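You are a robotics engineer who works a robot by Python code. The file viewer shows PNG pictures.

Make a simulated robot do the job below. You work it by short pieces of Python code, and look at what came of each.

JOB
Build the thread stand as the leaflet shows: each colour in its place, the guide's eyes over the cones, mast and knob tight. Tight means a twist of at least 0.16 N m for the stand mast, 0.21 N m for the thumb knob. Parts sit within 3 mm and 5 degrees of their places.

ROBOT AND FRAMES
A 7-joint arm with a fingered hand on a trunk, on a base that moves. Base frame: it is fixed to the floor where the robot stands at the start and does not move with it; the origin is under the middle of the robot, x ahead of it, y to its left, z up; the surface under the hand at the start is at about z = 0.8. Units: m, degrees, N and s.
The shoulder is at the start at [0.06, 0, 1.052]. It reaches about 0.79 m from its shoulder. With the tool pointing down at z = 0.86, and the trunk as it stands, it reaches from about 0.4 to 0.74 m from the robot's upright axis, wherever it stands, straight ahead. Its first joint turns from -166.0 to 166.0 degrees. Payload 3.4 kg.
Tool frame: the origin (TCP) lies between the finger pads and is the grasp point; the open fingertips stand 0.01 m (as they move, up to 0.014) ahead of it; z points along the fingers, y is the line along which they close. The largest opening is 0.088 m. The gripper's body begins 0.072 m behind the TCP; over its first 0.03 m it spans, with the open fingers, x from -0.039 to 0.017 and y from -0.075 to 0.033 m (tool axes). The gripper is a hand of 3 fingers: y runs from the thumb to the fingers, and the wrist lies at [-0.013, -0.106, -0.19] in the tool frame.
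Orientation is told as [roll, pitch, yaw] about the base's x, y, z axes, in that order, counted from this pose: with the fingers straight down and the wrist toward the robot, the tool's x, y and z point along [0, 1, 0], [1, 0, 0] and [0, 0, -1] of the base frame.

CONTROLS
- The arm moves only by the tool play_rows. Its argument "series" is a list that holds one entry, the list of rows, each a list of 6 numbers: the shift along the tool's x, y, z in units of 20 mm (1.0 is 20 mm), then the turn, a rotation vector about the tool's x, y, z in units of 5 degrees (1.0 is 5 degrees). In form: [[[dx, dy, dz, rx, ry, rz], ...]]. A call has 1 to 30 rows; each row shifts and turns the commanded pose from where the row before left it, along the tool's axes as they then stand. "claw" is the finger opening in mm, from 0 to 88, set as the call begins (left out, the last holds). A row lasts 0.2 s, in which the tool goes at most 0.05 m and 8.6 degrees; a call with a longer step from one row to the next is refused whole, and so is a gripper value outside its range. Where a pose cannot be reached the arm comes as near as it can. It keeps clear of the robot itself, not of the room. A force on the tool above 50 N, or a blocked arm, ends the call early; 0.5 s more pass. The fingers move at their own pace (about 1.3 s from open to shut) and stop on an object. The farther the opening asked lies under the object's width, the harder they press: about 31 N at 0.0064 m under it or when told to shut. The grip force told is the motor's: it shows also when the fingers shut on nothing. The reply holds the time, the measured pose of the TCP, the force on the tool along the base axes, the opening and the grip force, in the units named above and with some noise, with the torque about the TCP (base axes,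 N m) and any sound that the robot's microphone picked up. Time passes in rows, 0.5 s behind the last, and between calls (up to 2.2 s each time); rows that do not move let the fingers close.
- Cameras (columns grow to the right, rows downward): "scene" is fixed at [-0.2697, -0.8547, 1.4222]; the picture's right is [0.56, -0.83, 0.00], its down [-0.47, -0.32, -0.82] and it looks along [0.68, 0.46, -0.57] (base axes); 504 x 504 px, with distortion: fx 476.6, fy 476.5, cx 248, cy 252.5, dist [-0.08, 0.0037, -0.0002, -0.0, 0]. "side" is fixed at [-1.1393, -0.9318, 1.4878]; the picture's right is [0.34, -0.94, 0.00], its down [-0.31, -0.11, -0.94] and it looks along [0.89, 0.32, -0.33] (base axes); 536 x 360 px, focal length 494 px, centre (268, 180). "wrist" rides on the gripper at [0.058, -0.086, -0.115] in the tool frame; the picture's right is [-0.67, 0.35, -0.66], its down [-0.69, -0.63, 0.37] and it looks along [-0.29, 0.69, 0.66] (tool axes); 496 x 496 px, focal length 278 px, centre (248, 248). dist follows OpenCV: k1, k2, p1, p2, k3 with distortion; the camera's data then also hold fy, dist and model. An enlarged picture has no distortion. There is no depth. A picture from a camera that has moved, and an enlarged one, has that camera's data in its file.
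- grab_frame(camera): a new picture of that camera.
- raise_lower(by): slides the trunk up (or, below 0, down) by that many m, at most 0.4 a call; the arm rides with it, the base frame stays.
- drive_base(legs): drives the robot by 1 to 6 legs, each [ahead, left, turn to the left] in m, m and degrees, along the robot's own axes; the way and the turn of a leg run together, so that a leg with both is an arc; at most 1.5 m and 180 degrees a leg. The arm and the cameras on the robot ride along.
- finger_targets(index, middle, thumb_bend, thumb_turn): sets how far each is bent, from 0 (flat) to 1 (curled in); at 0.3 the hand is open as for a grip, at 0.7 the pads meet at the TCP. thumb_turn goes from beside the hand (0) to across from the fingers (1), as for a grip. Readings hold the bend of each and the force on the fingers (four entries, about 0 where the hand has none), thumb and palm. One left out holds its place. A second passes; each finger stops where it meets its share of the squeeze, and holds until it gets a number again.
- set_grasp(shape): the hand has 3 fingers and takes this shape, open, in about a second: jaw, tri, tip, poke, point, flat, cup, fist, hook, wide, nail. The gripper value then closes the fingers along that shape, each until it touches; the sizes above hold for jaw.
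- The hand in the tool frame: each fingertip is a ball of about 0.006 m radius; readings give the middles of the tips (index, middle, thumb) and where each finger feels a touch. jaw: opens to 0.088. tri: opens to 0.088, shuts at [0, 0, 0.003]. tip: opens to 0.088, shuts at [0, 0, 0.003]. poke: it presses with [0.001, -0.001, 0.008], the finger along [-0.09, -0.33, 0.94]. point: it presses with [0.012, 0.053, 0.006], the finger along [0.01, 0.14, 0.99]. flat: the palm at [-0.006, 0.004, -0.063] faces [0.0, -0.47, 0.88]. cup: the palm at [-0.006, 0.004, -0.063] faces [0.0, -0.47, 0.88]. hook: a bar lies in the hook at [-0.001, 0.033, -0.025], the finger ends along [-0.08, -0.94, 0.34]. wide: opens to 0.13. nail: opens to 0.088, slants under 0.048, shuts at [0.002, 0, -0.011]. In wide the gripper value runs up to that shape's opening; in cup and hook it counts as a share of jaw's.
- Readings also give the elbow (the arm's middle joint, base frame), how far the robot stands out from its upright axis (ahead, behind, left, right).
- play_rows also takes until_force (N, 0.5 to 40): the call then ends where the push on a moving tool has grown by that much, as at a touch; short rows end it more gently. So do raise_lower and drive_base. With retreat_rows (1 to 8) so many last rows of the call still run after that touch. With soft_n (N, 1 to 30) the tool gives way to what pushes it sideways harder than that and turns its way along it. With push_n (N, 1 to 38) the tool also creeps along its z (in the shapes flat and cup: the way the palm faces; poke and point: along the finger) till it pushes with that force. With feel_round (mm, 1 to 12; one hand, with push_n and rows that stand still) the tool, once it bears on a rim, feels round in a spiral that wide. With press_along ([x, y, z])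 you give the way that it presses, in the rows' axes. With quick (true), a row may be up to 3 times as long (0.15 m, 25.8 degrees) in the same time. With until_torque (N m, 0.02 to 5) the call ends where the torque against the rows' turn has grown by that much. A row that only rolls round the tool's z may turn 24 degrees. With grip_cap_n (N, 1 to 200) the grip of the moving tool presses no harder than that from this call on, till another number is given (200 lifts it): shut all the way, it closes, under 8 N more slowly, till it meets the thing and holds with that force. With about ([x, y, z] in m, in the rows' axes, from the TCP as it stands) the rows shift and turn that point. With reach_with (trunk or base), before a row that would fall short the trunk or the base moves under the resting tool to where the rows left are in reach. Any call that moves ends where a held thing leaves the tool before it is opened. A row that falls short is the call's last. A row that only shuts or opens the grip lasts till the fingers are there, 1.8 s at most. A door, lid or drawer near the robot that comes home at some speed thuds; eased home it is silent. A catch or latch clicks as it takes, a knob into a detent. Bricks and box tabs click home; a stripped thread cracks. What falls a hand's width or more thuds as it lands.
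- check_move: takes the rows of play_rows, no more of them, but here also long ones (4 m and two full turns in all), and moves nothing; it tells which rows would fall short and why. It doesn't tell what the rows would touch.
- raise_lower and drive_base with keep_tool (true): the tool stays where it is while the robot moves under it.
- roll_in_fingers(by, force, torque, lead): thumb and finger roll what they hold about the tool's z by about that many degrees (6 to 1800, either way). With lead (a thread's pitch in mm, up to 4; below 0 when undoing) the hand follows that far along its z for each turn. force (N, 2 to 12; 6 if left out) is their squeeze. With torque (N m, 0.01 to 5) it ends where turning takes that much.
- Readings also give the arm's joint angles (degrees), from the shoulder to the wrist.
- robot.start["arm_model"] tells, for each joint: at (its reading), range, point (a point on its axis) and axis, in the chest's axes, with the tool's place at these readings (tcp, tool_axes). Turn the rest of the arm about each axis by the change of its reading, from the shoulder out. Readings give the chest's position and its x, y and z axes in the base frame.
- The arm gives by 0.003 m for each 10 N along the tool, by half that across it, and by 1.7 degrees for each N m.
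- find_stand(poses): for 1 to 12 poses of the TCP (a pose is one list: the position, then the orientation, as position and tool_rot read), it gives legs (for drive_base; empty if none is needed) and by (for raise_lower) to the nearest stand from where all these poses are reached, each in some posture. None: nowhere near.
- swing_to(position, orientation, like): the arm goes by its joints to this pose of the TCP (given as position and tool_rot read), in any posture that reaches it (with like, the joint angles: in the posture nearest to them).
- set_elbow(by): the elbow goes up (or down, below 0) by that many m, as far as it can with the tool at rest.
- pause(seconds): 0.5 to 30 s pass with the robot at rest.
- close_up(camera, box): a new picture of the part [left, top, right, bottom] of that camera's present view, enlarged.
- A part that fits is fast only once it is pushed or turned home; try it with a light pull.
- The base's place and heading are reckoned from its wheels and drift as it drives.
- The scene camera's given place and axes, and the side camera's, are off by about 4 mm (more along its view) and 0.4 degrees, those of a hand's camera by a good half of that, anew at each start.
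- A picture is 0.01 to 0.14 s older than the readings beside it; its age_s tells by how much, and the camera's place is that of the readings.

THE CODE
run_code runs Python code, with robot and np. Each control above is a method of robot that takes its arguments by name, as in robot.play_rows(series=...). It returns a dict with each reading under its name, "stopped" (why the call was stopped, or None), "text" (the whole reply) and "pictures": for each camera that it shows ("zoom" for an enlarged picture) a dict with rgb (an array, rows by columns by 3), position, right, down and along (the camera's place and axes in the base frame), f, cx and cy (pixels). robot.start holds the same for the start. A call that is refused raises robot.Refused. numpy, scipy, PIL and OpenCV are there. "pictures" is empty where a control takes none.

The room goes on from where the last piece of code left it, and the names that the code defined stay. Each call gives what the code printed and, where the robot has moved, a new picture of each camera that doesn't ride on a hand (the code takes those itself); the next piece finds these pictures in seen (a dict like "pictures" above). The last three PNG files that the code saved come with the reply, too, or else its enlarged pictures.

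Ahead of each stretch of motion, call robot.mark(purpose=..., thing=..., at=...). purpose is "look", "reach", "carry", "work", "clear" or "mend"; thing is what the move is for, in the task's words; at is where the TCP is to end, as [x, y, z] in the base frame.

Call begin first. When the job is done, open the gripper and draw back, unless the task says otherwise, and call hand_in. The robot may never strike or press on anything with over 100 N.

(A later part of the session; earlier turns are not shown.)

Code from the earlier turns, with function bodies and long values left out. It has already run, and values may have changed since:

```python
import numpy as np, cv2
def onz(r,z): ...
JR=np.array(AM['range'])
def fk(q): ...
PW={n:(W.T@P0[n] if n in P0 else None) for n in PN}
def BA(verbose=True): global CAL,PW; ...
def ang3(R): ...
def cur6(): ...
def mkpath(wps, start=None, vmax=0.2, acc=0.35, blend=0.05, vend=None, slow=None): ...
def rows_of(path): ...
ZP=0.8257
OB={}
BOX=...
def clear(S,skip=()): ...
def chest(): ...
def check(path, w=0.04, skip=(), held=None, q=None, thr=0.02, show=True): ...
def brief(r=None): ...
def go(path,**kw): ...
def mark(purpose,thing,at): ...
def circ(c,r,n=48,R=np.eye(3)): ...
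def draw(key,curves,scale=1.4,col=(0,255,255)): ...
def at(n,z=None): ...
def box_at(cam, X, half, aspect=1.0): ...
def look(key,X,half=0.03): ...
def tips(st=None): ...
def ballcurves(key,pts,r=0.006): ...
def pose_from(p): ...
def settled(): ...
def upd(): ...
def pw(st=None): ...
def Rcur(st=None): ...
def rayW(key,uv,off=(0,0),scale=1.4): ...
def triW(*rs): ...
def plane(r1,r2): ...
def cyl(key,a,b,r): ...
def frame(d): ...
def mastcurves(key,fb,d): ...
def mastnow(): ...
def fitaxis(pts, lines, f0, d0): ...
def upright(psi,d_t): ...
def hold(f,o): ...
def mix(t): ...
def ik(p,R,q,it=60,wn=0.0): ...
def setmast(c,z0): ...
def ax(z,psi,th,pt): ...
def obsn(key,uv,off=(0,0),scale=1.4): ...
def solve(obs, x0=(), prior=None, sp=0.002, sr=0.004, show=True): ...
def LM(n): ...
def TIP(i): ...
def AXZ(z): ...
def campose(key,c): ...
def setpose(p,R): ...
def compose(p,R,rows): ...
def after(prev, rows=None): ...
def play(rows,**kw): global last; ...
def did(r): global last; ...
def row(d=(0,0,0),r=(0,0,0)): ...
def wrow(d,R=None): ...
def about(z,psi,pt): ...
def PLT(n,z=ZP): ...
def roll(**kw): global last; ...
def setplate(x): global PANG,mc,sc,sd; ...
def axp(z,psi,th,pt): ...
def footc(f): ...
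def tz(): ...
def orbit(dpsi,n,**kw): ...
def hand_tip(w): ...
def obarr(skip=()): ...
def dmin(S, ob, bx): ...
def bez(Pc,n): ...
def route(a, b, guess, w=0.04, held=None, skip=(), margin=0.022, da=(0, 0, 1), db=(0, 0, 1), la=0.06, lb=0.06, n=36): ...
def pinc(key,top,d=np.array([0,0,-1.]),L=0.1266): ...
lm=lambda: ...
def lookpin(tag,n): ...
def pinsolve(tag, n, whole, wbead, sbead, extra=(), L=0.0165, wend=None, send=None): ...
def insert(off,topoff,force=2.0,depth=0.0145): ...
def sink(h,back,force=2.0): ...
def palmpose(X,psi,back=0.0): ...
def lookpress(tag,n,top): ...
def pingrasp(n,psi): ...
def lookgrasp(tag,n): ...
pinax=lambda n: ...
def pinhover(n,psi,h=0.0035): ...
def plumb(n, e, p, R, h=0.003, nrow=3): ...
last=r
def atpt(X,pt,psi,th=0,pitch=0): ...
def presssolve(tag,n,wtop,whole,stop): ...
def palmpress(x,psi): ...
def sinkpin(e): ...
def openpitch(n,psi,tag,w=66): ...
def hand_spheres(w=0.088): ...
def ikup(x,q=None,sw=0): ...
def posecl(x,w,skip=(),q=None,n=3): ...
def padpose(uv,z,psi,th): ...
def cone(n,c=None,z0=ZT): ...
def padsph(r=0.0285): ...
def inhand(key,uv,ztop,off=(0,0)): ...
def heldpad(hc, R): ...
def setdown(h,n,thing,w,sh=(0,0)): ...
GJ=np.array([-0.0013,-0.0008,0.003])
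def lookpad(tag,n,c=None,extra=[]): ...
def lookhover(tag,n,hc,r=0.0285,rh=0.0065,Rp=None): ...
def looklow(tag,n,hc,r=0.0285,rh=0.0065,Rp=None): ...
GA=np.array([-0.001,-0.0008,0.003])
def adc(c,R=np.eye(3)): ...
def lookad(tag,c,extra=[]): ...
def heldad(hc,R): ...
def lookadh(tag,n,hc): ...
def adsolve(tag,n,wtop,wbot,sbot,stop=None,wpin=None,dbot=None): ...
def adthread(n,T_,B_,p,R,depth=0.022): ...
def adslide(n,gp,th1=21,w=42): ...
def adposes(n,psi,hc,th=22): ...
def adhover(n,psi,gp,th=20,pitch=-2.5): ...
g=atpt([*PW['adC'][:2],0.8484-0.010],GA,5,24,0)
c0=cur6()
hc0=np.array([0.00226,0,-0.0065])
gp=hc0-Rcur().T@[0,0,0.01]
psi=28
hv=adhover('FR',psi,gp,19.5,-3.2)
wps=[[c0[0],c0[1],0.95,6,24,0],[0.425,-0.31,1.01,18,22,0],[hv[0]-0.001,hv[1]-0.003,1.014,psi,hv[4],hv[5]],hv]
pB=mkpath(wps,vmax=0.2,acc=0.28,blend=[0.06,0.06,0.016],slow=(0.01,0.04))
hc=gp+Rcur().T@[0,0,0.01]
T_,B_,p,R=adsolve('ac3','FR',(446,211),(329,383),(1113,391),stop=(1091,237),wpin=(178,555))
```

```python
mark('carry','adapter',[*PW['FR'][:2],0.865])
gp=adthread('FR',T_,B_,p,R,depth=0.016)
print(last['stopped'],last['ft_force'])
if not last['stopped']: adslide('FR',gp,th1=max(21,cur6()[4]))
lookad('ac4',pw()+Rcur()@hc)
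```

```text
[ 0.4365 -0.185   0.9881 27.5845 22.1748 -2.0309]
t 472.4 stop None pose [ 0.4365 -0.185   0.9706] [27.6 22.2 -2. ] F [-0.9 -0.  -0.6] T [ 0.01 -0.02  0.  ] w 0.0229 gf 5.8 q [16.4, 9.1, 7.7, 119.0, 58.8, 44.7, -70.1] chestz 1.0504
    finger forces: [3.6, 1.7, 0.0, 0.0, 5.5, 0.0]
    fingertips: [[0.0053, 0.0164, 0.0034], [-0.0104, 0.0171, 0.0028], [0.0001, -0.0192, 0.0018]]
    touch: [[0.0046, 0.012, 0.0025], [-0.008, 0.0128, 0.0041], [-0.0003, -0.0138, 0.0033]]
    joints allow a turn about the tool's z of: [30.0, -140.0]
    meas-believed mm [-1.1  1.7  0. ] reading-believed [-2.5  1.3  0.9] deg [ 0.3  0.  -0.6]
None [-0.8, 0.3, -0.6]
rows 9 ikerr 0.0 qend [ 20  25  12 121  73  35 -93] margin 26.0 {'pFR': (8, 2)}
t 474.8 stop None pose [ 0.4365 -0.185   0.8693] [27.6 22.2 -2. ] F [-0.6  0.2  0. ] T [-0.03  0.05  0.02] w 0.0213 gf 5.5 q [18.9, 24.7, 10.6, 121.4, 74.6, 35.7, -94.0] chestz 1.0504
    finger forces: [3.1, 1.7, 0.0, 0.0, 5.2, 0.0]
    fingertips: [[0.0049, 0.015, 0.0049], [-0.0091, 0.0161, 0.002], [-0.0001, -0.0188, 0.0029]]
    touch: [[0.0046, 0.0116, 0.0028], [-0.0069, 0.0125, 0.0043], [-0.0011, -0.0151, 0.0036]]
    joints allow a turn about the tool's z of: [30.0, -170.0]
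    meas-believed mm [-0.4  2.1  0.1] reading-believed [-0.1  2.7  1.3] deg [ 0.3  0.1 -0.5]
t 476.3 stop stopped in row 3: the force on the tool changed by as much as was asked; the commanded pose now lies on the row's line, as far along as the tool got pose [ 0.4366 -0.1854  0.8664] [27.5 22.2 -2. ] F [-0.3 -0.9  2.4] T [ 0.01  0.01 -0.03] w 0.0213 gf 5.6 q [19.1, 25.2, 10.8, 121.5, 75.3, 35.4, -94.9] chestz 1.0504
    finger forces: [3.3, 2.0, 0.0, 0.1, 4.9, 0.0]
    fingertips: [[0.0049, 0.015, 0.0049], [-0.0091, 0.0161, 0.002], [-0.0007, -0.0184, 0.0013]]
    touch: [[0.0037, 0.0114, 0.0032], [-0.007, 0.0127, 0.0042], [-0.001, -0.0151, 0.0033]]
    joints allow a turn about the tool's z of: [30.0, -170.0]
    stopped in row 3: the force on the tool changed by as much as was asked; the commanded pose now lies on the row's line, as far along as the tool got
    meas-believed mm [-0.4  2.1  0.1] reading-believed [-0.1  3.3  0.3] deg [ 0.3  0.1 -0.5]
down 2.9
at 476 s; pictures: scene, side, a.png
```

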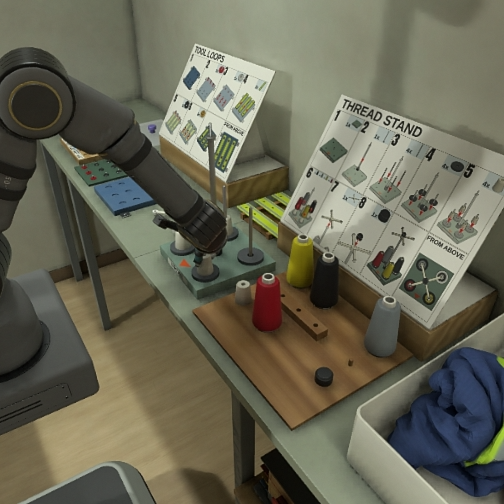

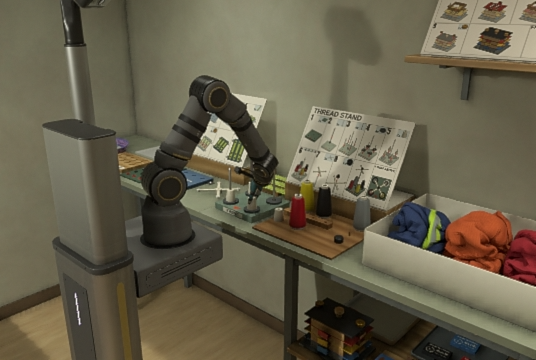

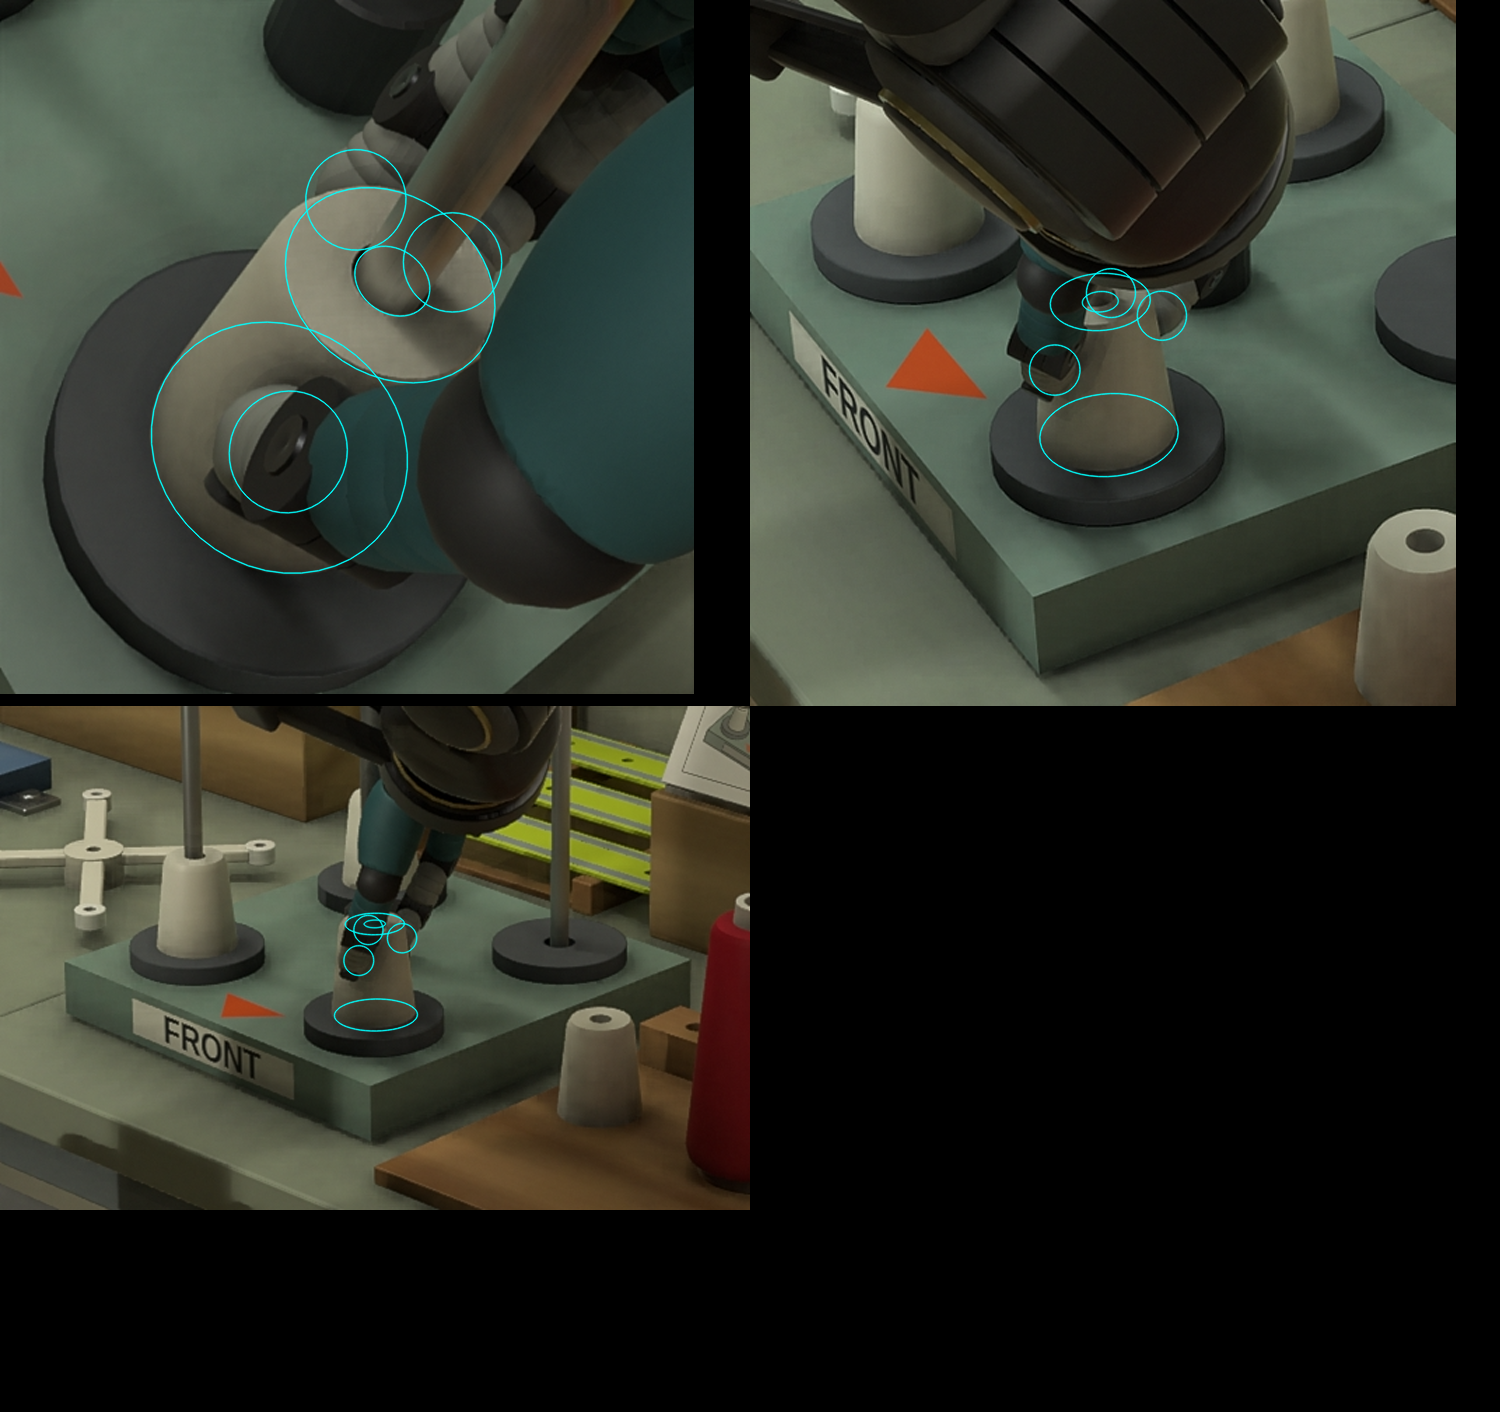

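```python
OB['adFR']=(*PW['FR'][:2],ZP+0.008,ZP+0.048,0.017,0.0125)
print(OB.keys(),BOX)
print(GA,GJ,PW['adB'],hc,gp)
res=[]
for psi in range(-90,130,15):
    for th in (-24,22):
      for pitch in (-10,0,10):
        x=atpt([*PW['adB'][:2],0.8484-0.010],GA,psi,th,pitch)
        q,c=ikup(x)
        cl=posecl(x,0.044,skip=('adB','tray','table'),q=q)
        res.append((cl[0][1],psi,th,pitch,cl,np.round(q).astype(int),round(c,4)))
for r in sorted(res,key=lambda r:-r[0])[:16]: print(r)
```

```text
dict_keys(['adB', 'yel', 'blk', 'red', 'gry', 'knob', 'ge10.35', 'ge10.55', 'ge10.78', 'ge11.0', 'ge20.35', 'ge20.55', 'ge20.78', 'ge21.0', 'ge30.35', 'ge30.55', 'ge30.78', 'ge31.0', 'ge40.35', 'ge40.55', 'ge40.78', 'ge41.0', 'ghub', 'peg', 'mfoot', 'mast', 'mcol', 'mtop', 'pBL', 'pFL', 'pBR', 'pFR', 'padBR', 'padFL', 'padFR', 'padBL', 'adBL', 'adFL', 'adFR']) {'plate': ((np.float64(0.39534494584080426), np.float64(-0.23031928462906098), 0.8), (np.float64(0.5913449458408043), np.float64(-0.034319284629060975), 0.8257)), 'table': ((0.345, -1.5, 0.7), (0.95, 1, 0.8015)), 'tray': ((0.37, -0.56, 0.8), (0.64, -0.25, 0.8075)), 'holder': ((0.518, -0.455, 0.8), (0.541, -0.255, 0.824)), 'block': ((0.645, -0.585, 0.8), (0.85, -0.16, 0.871)), 'bin': ((0.41, -1.3, 0.8), (0.8, -0.635, 0.91)), 'block2': ((0.64, 0.07, 0.8), (0.85, 0.5, 0.868)), 'jig': ((0.4, 0.18, 0.8), (0.62, 0.4, 0.82)), 'pallet': ((0.63, -0.15, 0.8), (0.8, 0.06, 0.83))}
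[-0.001  -0.0008  0.003 ] [-0.0013 -0.0008  0.003 ] [ 0.4696 -0.2802  0.8484] [ 0.0015  0.0005 -0.0068] [-0.0014  0.0001  0.0023]
(24, 30, -24, -10, [('holder', 24), ('plate', 26), ('red', 39)], array([   8,   24,    0,  133,  152,   31, -198]), np.float64(0.0))
(22, 15, -24, -10, [('holder', 22), ('plate', 32), ('red', 46)], array([  12,   24,   12,  134, -164,   30,  134]), np.float64(0.0413))
(22, 45, -24, -10, [('plate', 22), ('holder', 27), ('red', 32)], array([  15,   26,    0,  129,  120,   35, -184]), np.float64(0.0))
(20, 30, -24, 0, [('holder', 20), ('plate', 25), ('red', 41)], array([   2,   23,   -2,  129,  164,   16, -204]), np.float64(0.0006))
(20, 45, -24, 0, [('plate', 20), ('holder', 22), ('red', 34)], array([   9,   24,    0,  128,  122,   21, -180]), np.float64(0.0))
(20, 60, -24, -10, [('plate', 20), ('red', 21), ('holder', 31)], array([  20,   30,    0,  123,   96,   43, -175]), np.float64(0.0))
(19, 0, -24, -10, [('holder', 19), ('pFR', 26), ('plate', 38)], array([  -7,   25,    0,  131, -138,   32,  129]), np.float64(0.0))
(19, 15, -24, 0, [('holder', 19), ('plate', 30), ('pFR', 30)], array([  -2,   24,    0,  128, -141,   17,  118]), np.float64(0.0))
(18, 60, -24, 0, [('plate', 18), ('holder', 26), ('red', 29)], array([  14,   26,    0,  124,   95,   30, -169]), np.float64(0.0))
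(17, 30, -24, 10, [('holder', 17), ('plate', 21), ('pFR', 30)], array([  -1,   24,    0,  123, -112,    6,   75]), np.float64(0.0))
(17, 45, -24, 10, [('plate', 17), ('holder', 19), ('red', 37)], array([   4,   23,    0,  124,  111,    6, -164]), np.float64(0.0))
(16, 15, -24, 10, [('pFR', 16), ('holder', 16), ('plate', 28)], array([ -5,  26,   0, 120, -83,  16,  61]), np.float64(0.0))
(16, 75, -24, 0, [('red', 16), ('plate', 17), ('padFR', 31)], array([  18,   30,    0,  117,   76,   40, -165]), np.float64(0.0))
(14, 60, -24, 10, [('plate', 14), ('holder', 23), ('red', 31)], array([   8,   24,    0,  122,   85,   17, -154]), np.float64(0.0))
(14, 75, 22, 10, [('red', 14), ('plate', 16), ('holder', 24)], array([ 13,  56,   0,  67,  28,  79, -94]), np.float64(0.0))
(14, 90, -24, 10, [('plate', 14), ('red', 21), ('padFR', 26)], array([  15,   29,    0,  114,   60,   38, -160]), np.float64(0.0))
at 476 s; pictures: none, as the robot has not moved
```

```python
print(JR)
res=[]
for th in (-26,-22,20,24):
  for pitch in (-5,0,5,10):
    bp=[];bq=[]
    for psi in range(0,121,15):
        x=atpt([*PW['adB'][:2],0.8484-0.010],GA,psi,th,pitch); q,c=ikup(x)
        if c<1e-4 and np.minimum(q-JR[:,0],JR[:,1]-q).min()>5: cl=posecl(x,0.044,skip=('adB','tray','table'),q=q,n=2); bp.append((cl[0][1],psi,cl,np.round(q).astype(int)))
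        x=atpt([*PW['BR'][:2],ZP+0.038],GA,psi,th,pitch); q,c=ikup(x)
        if c<1e-4 and np.minimum(q-JR[:,0],JR[:,1]-q).min()>5: cl=posecl(x,0.03,skip=('adB','tray','table','padBR'),q=q,n=3); bq.append((cl[1][1] if cl[0][0]=='pBR' else cl[0][1],psi,cl,np.round(q).astype(int)))
    print(th,pitch)
    for r in sorted(bp,key=lambda r:-r[0])[:2]: print('   pick',r[1:])
    for r in sorted(bq,key=lambda r:-r[0])[:2]: print('   place',r[1:])
```

```text
[[-164.  164.]
 [ -84.  118.]
 [-147.  147.]
 [   2.  147.]
 [-164.  164.]
 [-115.  115.]
 [-172.  172.]]
-26 -5
   pick (15, [('holder', 20), ('plate', 31)], array([  -2,   24,    0,  132, -156,   24,  131]))
   pick (0, [('pFR', 15), ('holder', 18)], array([  -8,   26,    0,  128, -121,   29,  113]))
   place (75, [('pBR', 0), ('mast', 24), ('plate', 30)], array([   5,   36,    0,  103,   79,   38, -155]))
   place (90, [('pBR', 0), ('mast', 23), ('plate', 30)], array([   7,   41,    0,   93,   66,   50, -154]))
-26 0
   pick (15, [('holder', 18), ('pFR', 27)], array([  -4,   24,    0,  128, -138,   19,  114]))
   pick (0, [('pFR', 8), ('holder', 16)], array([  -9,   26,    0,  124, -105,   27,   97]))
   place (90, [('pBR', 1), ('mast', 22), ('plate', 29)], array([   5,   39,    0,   95,   64,   45, -151]))
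   place (75, [('pBR', 1), ('mast', 21), ('pFR', 28)], array([   2,   34,    0,  103,   75,   32, -149]))
-26 5
   pick (15, [('holder', 17), ('pFR', 19)], array([  -5,   25,    0,  124, -113,   17,   90]))
   pick (0, [('pFR', 2), ('holder', 15)], array([ -9,  27,   0, 119, -87,  27,  80]))
   place (120, [('pBR', 3), ('mast', 22), ('red', 26)], array([   6,   48,    0,   78,   46,   64, -158]))
   place (75, [('pBR', 3), ('mast', 19), ('pFR', 25)], array([   0,   33,    0,  103,   68,   27, -140]))
-26 10
   pick (30, [('holder', 17), ('plate', 21)], array([  -2,   24,    0,  124, -118,    8,   81]))
   pick (60, [('plate', 14), ('holder', 23)], array([   8,   24,    0,  124,   95,   16, -165]))
   place (120, [('pBR', 5), ('mast', 19), ('plate', 25)], array([   4,   44,    0,   82,   45,   58, -157]))
   place (105, [('pBR', 5), ('mast', 17), ('plate', 25)], array([   3,   39,    0,   91,   50,   46, -149]))
-22 -5
   pick (0, [('holder', 18), ('pFR', 22)], array([  -6,   25,    0,  128, -126,   25,  118]))
   pick (75, [('red', 7), ('plate', 18)], array([  20,   32,    0,  114,   74,   46, -164]))
   place (75, [('pBR', -4), ('mast', 27), ('plate', 30)], array([   5,   37,    0,   99,   72,   40, -146]))
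   place (90, [('pBR', -4), ('mast', 25), ('plate', 30)], array([   7,   42,    0,   89,   61,   53, -147]))
-22 0
   pick (15, [('holder', 19), ('plate', 31)], array([  -1,   23,    0,  128, -146,   15,  122]))
   pick (60, [('plate', 18), ('holder', 26)], array([  15,   26,    0,  122,   89,   30, -163]))
   place (120, [('pBR', -4), ('mast', 25), ('red', 28)], array([   6,   53,    0,   68,   44,   73, -152]))
   place (75, [('pBR', -4), ('mast', 24), ('plate', 29)], array([   3,   36,    0,   99,   67,   35, -139]))
-22 5
   pick (45, [('plate', 19), ('holder', 20)], array([   7,   24,    0,  125,  109,   14, -164]))
   pick (15, [('holder', 17), ('pFR', 27)], array([  -3,   24,    0,  124, -112,   12,   90]))
   place (75, [('pBR', -2), ('mast', 22), ('plate', 27)], array([   0,   35,    0,   99,   59,   30, -130]))
   place (120, [('pBR', -2), ('mast', 22), ('plate', 27)], array([   5,   49,    0,   74,   42,   67, -152]))
-22 10
   pick (30, [('holder', 17), ('plate', 21)], array([  0,  24,   0, 122, -96,   3,  59]))
   pick (45, [('plate', 17), ('holder', 19)], array([   5,   24,    0,  123,   89,    8, -142]))
   place (75, [('pBR', 0), ('mast', 20), ('pFR', 24)], array([  -2,   34,    0,   98,   48,   27, -118]))
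   place (120, [('pBR', 0), ('mast', 19), ('plate', 26)], array([   3,   46,    0,   78,   40,   61, -151]))
20 -5
   pick (105, [('yel', 15), ('blk', 16)], array([  13,   69,    0,   47,   29,  100, -115]))
   pick (0, [('red', 6), ('holder', 18)], array([  18,   28,    0,  124,  111,   29, -114]))
   place (30, [('pBR', 5), ('plate', 31), ('pFR', 34)], array([  7,  41,   0,  93,  69,  41, -83]))
   place (45, [('pBR', 5), ('yel', 27), ('plate', 31)], array([  8,  48,   0,  80,  58,  54, -83]))
20 0
   pick (105, [('yel', 14), ('plate', 16)], array([  11,   66,    0,   51,   25,   97, -114]))
   pick (90, [('red', 9), ('plate', 17)], array([  14,   61,    0,   61,   31,   88, -107]))
   place (0, [('pBR', 6), ('plate', 29), ('mast', 31)], array([  1,  33,   0, 105,  79,  17, -67]))
   place (15, [('pBR', 6), ('plate', 29), ('pFR', 31)], array([  5,  37,   0,  98,  67,  30, -69]))
20 5
   pick (90, [('plate', 15), ('red', 17)], array([  12,   59,    0,   62,   27,   86, -105]))
   pick (105, [('plate', 14), ('yel', 17)], array([   9,   64,    0,   54,   21,   94, -113]))
   place (15, [('pBR', 8), ('plate', 27), ('pFR', 41)], array([  4,  39,   0,  92,  54,  34, -56]))
   place (30, [('pBR', 8), ('plate', 27), ('yel', 38)], array([  6,  45,   0,  83,  49,  46, -63]))
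20 10
   pick (75, [('red', 13), ('plate', 16)], array([ 13,  54,   0,  70,  28,  77, -95]))
   pick (90, [('plate', 13), ('yel', 24)], array([  10,   58,    0,   63,   23,   84, -103]))
   place (15, [('pBR', 6), ('plate', 25), ('mast', 40)], array([  4,  42,   0,  86,  44,  39, -46]))
   place (30, [('pBR', 6), ('plate', 25), ('yel', 37)], array([  5,  48,   0,  77,  41,  51, -55]))
24 -5
   pick (105, [('yel', 8), ('blk', 9)], array([  12,   74,    0,   39,   28,  106, -110]))
   pick (90, [('red', 6), ('blk', 15)], array([  16,   66,    0,   54,   34,   94, -105]))
   place (30, [('pBR', 10), ('plate', 30), ('yel', 38)], array([  9,  43,   0,  90,  68,  45, -80]))
   place (15, [('pBR', 10), ('pFR', 25), ('plate', 30)], array([  6,  38,   0, 101,  83,  32, -83]))
24 0
   pick (90, [('red', 13), ('plate', 17)], array([  14,   65,    0,   55,   30,   93, -103]))
   pick (105, [('yel', 6), ('plate', 15)], array([  11,   71,    0,   43,   24,  102, -110]))
   place (0, [('pBR', 10), ('plate', 28), ('pFR', 31)], array([  3,  34,   0, 105,  84,  21, -71]))
   place (15, [('pBR', 10), ('plate', 28), ('pFR', 35)], array([  6,  39,   0,  96,  69,  34, -69]))
24 5
   pick (90, [('plate', 15), ('yel', 18)], array([  12,   63,    0,   55,   26,   91, -102]))
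   pick (105, [('yel', 8), ('plate', 14)], array([   9,   68,    0,   46,   20,   99, -110]))
   place (0, [('pBR', 9), ('plate', 27), ('mast', 34)], array([  3,  36,   0, 100,  65,  25, -53]))
   place (15, [('pBR', 9), ('plate', 27), ('yel', 39)], array([  6,  41,   0,  91,  57,  37, -58]))
24 10
   pick (75, [('red', 15), ('plate', 16)], array([ 13,  58,   0,  64,  28,  82, -92]))
   pick (90, [('plate', 12), ('yel', 15)], array([  10,   62,    0,   56,   22,   90, -100]))
   place (0, [('pBR', 7), ('plate', 25), ('mast', 32)], array([  4,  38,   0,  94,  52,  30, -40]))
   place (15, [('pBR', 7), ('plate', 25), ('yel', 38)], array([  5,  44,   0,  85,  48,  42, -49]))
at 476 s; pictures: none, as the robot has not moved
```

```python
for psi in (78,82,86,90):
    x=atpt([*PW['adB'][:2],0.8484-0.010],GA,psi,22,6); q,c=ikup(x); print(psi,posecl(x,0.044,skip=('adB','tray','table'),q=q,n=4),np.round(q))
PK=atpt([*PW['adB'][:2],0.8484-0.010],GA,85,22,6); hov=PK.copy(); hov[2]+=0.022
a=cur6()
ex=-Rcur()[:,0]; ex[2]=0; ex/=np.linalg.norm(ex); da=ex*0.75+np.array([0,0,0.66]); print(da)
wp=route(a,hov,[[0.455,-0.235,0.91,55,22]],w=0.044,skip=('tray','table'),margin=0.018,da=da,la=0.03,lb=0.02)
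pth=mkpath(wp,vmax=0.16,acc=0.3,blend=0.01); check(pth,w=0.044,skip=('tray','table'),thr=0.03); print(np.round(pth,3))
```

```text
78 [('red', 10), ('plate', 17), ('holder', 27), ('yel', 32)] [ 14.  57.  -0.  66.  31.  81. -97.]
82 [('red', 13), ('plate', 16), ('yel', 29), ('holder', 29)] [ 13.  58.  -0.  64.  29.  84. -99.]
86 [('plate', 16), ('red', 16), ('yel', 26), ('holder', 31)] [  13.   60.   -0.   61.   27.   86. -101.]
90 [('plate', 15), ('red', 20), ('yel', 21), ('blk', 31)] [  12.   61.   -0.   59.   26.   88. -103.]
[ 0.3468 -0.665   0.66  ]
route len, slack [ 0.209 -0.001]
rows 13 ikerr 0.0 qend [ 21  58  15  62  16  85 -94] margin 26.0 {'adFR': (8, 0), 'pFR': (10, 0), 'adB': (11, 12), 'padFR': (22, 0), 'red': (25, 12), 'plate': (30, 12)}
[[ 0.437 -0.185  0.866 27.541 22.155 -2.013]
 [ 0.439 -0.189  0.869 27.932 22.154 -1.958]
 [ 0.444 -0.197  0.873 30.481 22.146 -1.594]
 [ 0.45  -0.205  0.875 35.488 22.131 -0.882]
 [ 0.455 -0.213  0.875 41.272 22.115 -0.065]
 [ 0.459 -0.221  0.874 47.101 22.098  0.754]
 [ 0.462 -0.228  0.874 52.942 22.082  1.572]
 [ 0.465 -0.236  0.873 58.782 22.066  2.387]
 [ 0.467 -0.245  0.873 64.611 22.051  3.197]
 [ 0.468 -0.254  0.873 70.421 22.036  4.   ]
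 [ 0.469 -0.263  0.872 76.203 22.021  4.797]
 [ 0.47  -0.272  0.871 81.311 22.009  5.497]
 [ 0.47  -0.278  0.867 84.306 22.002  5.906]
 [ 0.47  -0.279  0.863 85.    22.     6.   ]]
at 476 s; pictures: none, as the robot has not moved
```

```python
PK=atpt([*PW['adB'][:2],0.8484-0.010],GA,87,22,6); hov=PK.copy(); hov[2]+=0.02
wp=[[0.449,-0.215,0.884,36,22,-1],[0.468,-0.272,0.884,82,22,5.5],hov]
pth=mkpath(wp,vmax=0.16,acc=0.3,blend=0.03); check(pth,w=0.046,skip=('tray','table'),thr=0.03)
mark('clear','adapter',pw()); play([row()],claw=46)
mark('reach','adapter',PK); go(pth)
lookad('ad1',PW['adB'])
```

```text
rows 13 ikerr 0.0 qend [ 21  59  16  61  15  86 -95] margin 26.0 {'adFR': (9, 1), 'pFR': (9, 0), 'adB': (12, 12), 'padFR': (22, 0), 'red': (24, 12), 'plate': (27, 12)}
t 477.7 stop None pose [ 0.4366 -0.1854  0.8664] [27.5 22.2 -2. ] F [-0.4  0.1 -0.3] T [ 0.   -0.01 -0.01] w 0.0448 gf 0.1 q [19.1, 25.3, 10.8, 121.5, 75.4, 35.4, -95.1] chestz 1.0504
    mean force: [0.02, -0.1, 0.54]
    finger forces: [0.0, 0.1, 0.0, 0.1, 0.0, 0.0]
    fingertips: [[0.0051, 0.029, 0.0045], [-0.0086, 0.0283, 0.0021], [0.0005, -0.0307, 0.0023]]
    joints allow a turn about the tool's z of: [30.0, -170.0]
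    meas-believed mm [-0.5  1.5 -0.5] reading-believed [-1.6  3.2 -0.3] deg [ 0.4  0.  -0.6]
t 480.7 stop None pose [ 0.4698 -0.2791  0.8615] [87. 22.  6.] F [-0.3 -0.3  0.2] T [-0.    0.03  0.01] w 0.046 gf 0.1 q [14.5, 57.5, 4.1, 61.3, 24.3, 87.5, -99.7] chestz 1.0504
    finger forces: [0.0, 0.0, 0.0, 0.0, 0.1, 0.1]
    fingertips: [[0.0051, 0.0288, 0.0028], [-0.0086, 0.0283, 0.0021], [0.0005, -0.0307, 0.0023]]
    joints allow a turn about the tool's z of: [210.0, -30.0]
    meas-believed mm [-0.2  2.1  0.5] reading-believed [0.6 2.  0.1] deg [ 0.4 -0.4 -0.4]
at 481 s; pictures: scene, side, a.png
```

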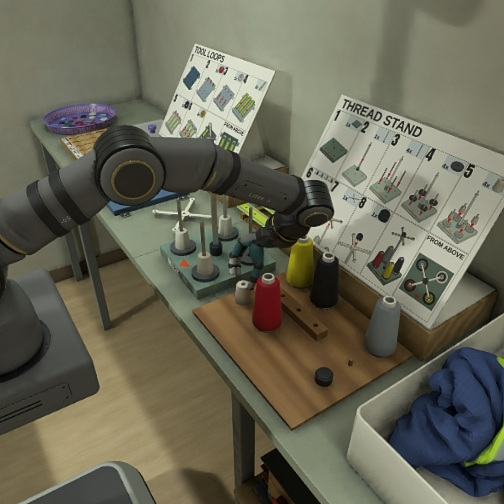

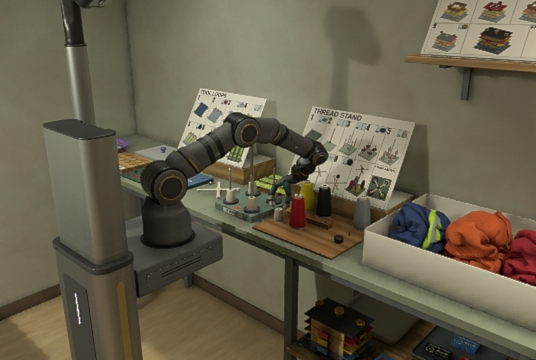

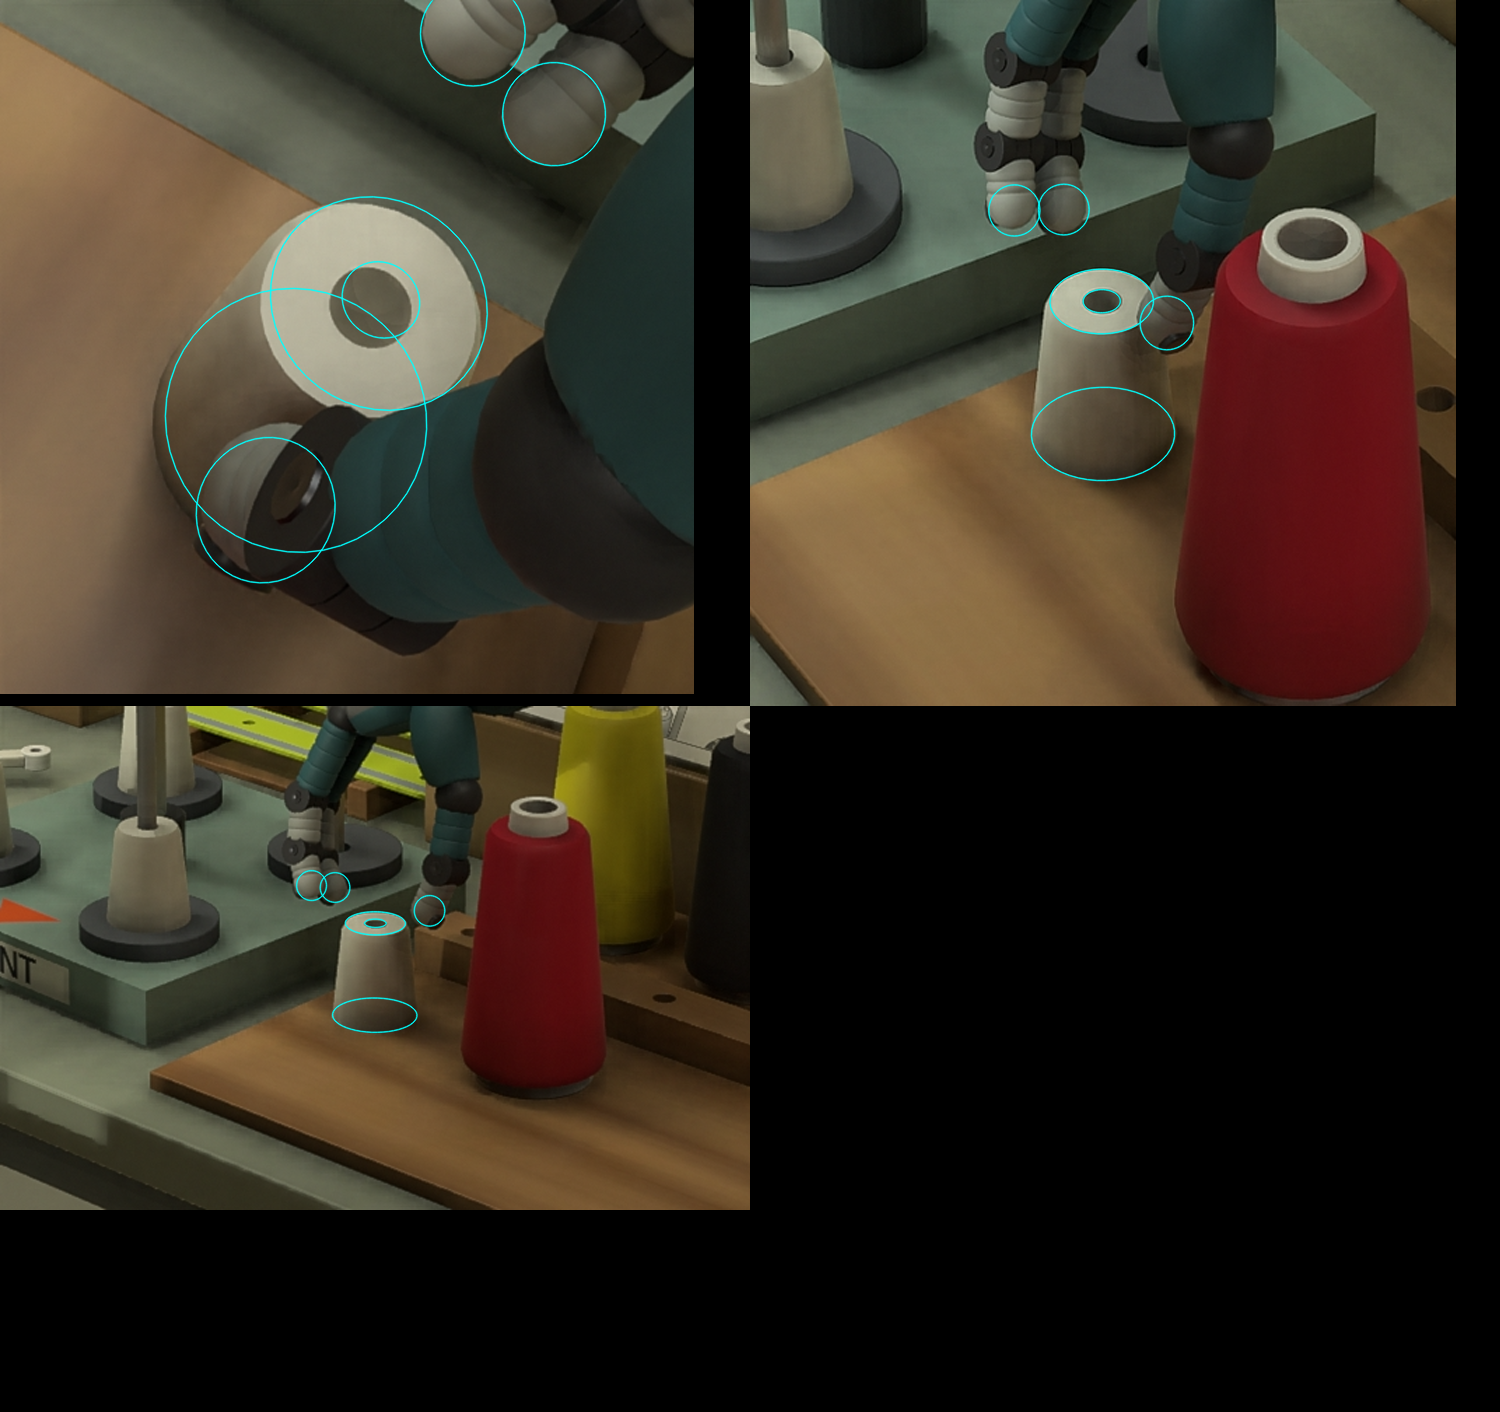

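```python
X=onz(rayW('w_ad1',(371,308)),0.8484); print(X-PW['adB'])
Xc=PW['adB']+0.8*(X-PW['adB'])
PK=atpt([*Xc[:2],0.8484-0.010],GA,87,22,6)
mid=PK.copy(); mid[2]+=0.012
pth=mkpath([mid,PK],vmax=0.06,acc=0.2,blend=0.005); go(pth)
play([row()],claw=0,grip_cap_n=6)
lookad('ad2',Xc)
```

```text
[-0.0006 -0.0015  0.    ]
t 481.9 stop None pose [ 0.4694 -0.2803  0.8415] [87. 22.  6.] F [-0.4  0.1  0.2] T [0.   0.   0.02] w 0.046 gf 0.0 q [14.6, 59.9, 4.2, 60.9, 24.1, 85.7, -100.7] chestz 1.0504
    finger forces: [0.0, 0.0, 0.0, 0.1, 0.1, 0.0]
    fingertips: [[0.0051, 0.0288, 0.0028], [-0.0086, 0.0283, 0.0021], [0.0005, -0.0307, 0.0023]]
    joints allow a turn about the tool's z of: [210.0, -30.0]
    meas-believed mm [0.4 3.4 1. ] reading-believed [ 1.   3.3 -0.3] deg [ 0.5 -0.4 -0.4]
t 483.5 stop None pose [ 0.4694 -0.2803  0.8415] [87. 22.  6.] F [ 0.2 -1.4  0.3] T [ 0.02 -0.01  0.04] w 0.0214 gf 5.7 q [14.6, 59.8, 4.2, 60.9, 24.1, 85.7, -100.7] chestz 1.0504
    mean force: [-0.14, 0.17, 0.3]
    finger forces: [3.6, 2.0, 0.0, 0.1, 5.4, 0.0]
    fingertips: [[0.0043, 0.0145, 0.0027], [-0.0086, 0.0159, 0.0032], [-0.0007, -0.0189, 0.0029]]
    touch: [[0.003, 0.0121, 0.0035], [-0.0075, 0.0122, 0.0053], [-0.0011, -0.0148, 0.0023]]
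    joints allow a turn about the tool's z of: [210.0, -30.0]
    meas-believed mm [0.4 3.3 1.1] reading-believed [ 1.1  3.3 -0.2] deg [ 0.5 -0.5 -0.4]
at 484 s; pictures: scene, side, a.png
```

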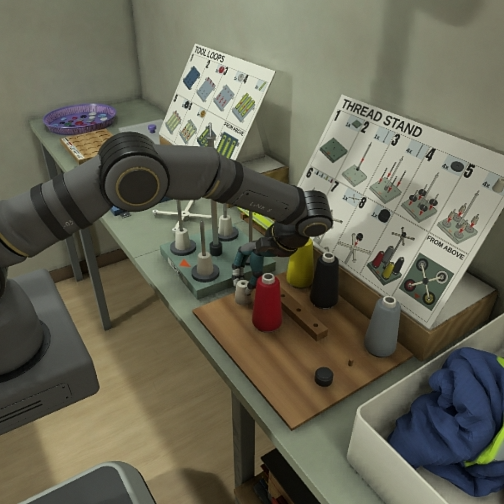

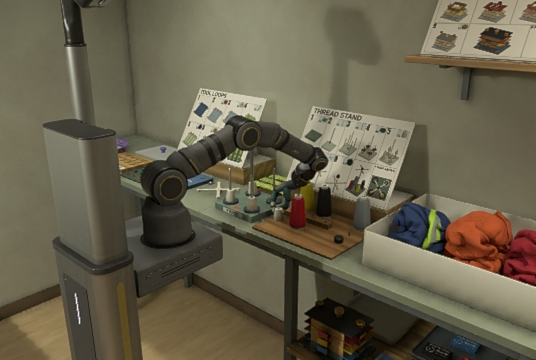

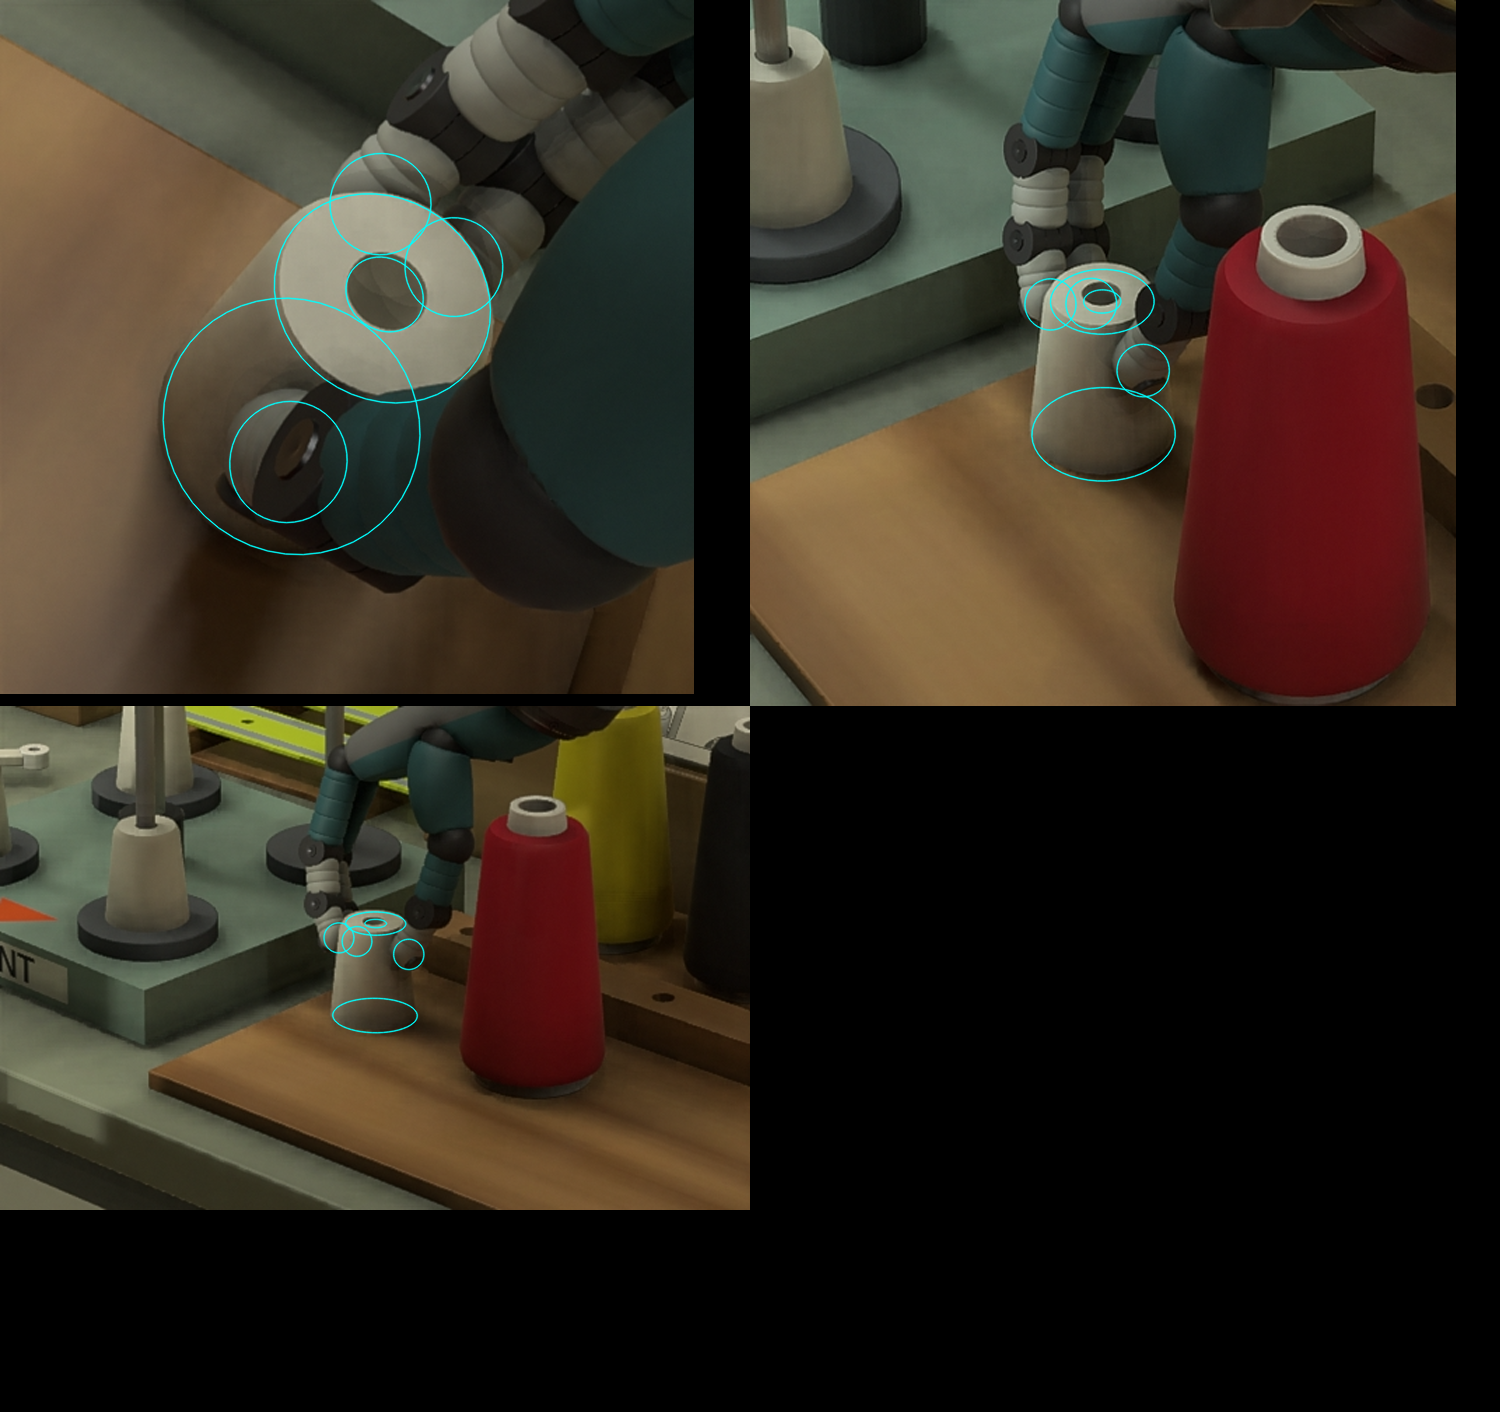

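```python
hc=inhand('w_ad2',(387,292),0.8484); gp=hc+Rcur().T@[0,0,-0.01]; print(hc,gp)
OB.pop('adB',None)
a=cur6(); H=adhover('BR',22,gp,22,6)
wp=[[a[0],a[1],0.93,85,22,6],[0.515,-0.225,1.012,40,22,6],[H[0],H[1],H[2]+0.018,22,22,6],H]
pth=mkpath(wp,vmax=0.18,acc=0.3,blend=[0.06,0.05,0.012],slow=(0.012,0.05)); check(pth,w=0.024,held=heldad(hc,Rcur()),skip=('tray','table'),thr=0.035); print(np.round(pth,3))
```

```text
[ 0.0027 -0.0015 -0.0063] [-0.0011 -0.0005  0.0029]
rows 17 ikerr 0.0 qend [ 21  33  21  81  26  51 -34] margin 25.0 {'H:pBR': (7, 16), 'red': (17, 0), 'plate': (23, 0), 'yel': (26, 0), 'pBR': (27, 16), 'H:holder': (31, 0), 'holder': (32, 0), 'blk': (32, 0), 'H:plate': (33, 1)}
[[ 0.469 -0.28   0.841 87.    22.     6.   ]
 [ 0.469 -0.28   0.847 86.88  22.     6.   ]
 [ 0.469 -0.28   0.863 86.52  22.     6.   ]
 [ 0.47  -0.28   0.889 85.628 22.     6.   ]
 [ 0.472 -0.277  0.918 82.882 22.     6.   ]
 [ 0.476 -0.272  0.94  78.248 22.     6.   ]
 [ 0.482 -0.265  0.953 72.298 22.     6.   ]
 [ 0.488 -0.257  0.964 66.18  22.     6.   ]
 [ 0.495 -0.25   0.975 60.061 22.     6.   ]
 [ 0.501 -0.242  0.987 53.943 22.     6.   ]
 [ 0.507 -0.235  0.998 47.822 22.     6.   ]
 [ 0.514 -0.226  1.006 41.649 22.     6.   ]
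 [ 0.523 -0.215  1.01  35.493 22.     6.   ]
 [ 0.534 -0.204  1.01  29.533 22.     6.   ]
 [ 0.542 -0.195  1.01  25.01  22.     6.   ]
 [ 0.546 -0.19   1.006 22.461 22.     6.   ]
 [ 0.547 -0.189  0.996 22.    22.     6.   ]
 [ 0.547 -0.189  0.991 22.    22.     6.   ]]
at 484 s; pictures: none, as the robot has not moved
```

```python
mark('carry','adapter',[*PW['BR'][:2],0.866]); go(pth); lookadh('ad3','BR',hc)
```

```text
t 487.4 stop None pose [ 0.5471 -0.1887  0.9911] [22. 22.  6.] F [ 0.7 -0.7 -0.2] T [-0.06 -0.01 -0.03] w 0.0206 gf 4.2 q [4.1, 30.9, -1.9, 80.9, 41.5, 54.8, -42.4] chestz 1.0507
    finger forces: [2.7, 1.5, 0.1, 0.0, 3.8, 0.1]
    fingertips: [[0.0045, 0.0147, 0.0037], [-0.0086, 0.0159, 0.0032], [0.0012, -0.0206, 0.0031]]
    touch: [[0.0027, 0.0118, 0.0036], [-0.0078, 0.0117, 0.0039], [-0.0018, -0.0144, 0.0027]]
    joints allow a turn about the tool's z of: [110.0, -60.0]
    meas-believed mm [ 0.1  1.3 -0.2] reading-believed [-0.6  2.   0.7] deg [ 0.4 -0.1 -0.3]
at 487 s; pictures: scene, side, a.png
```

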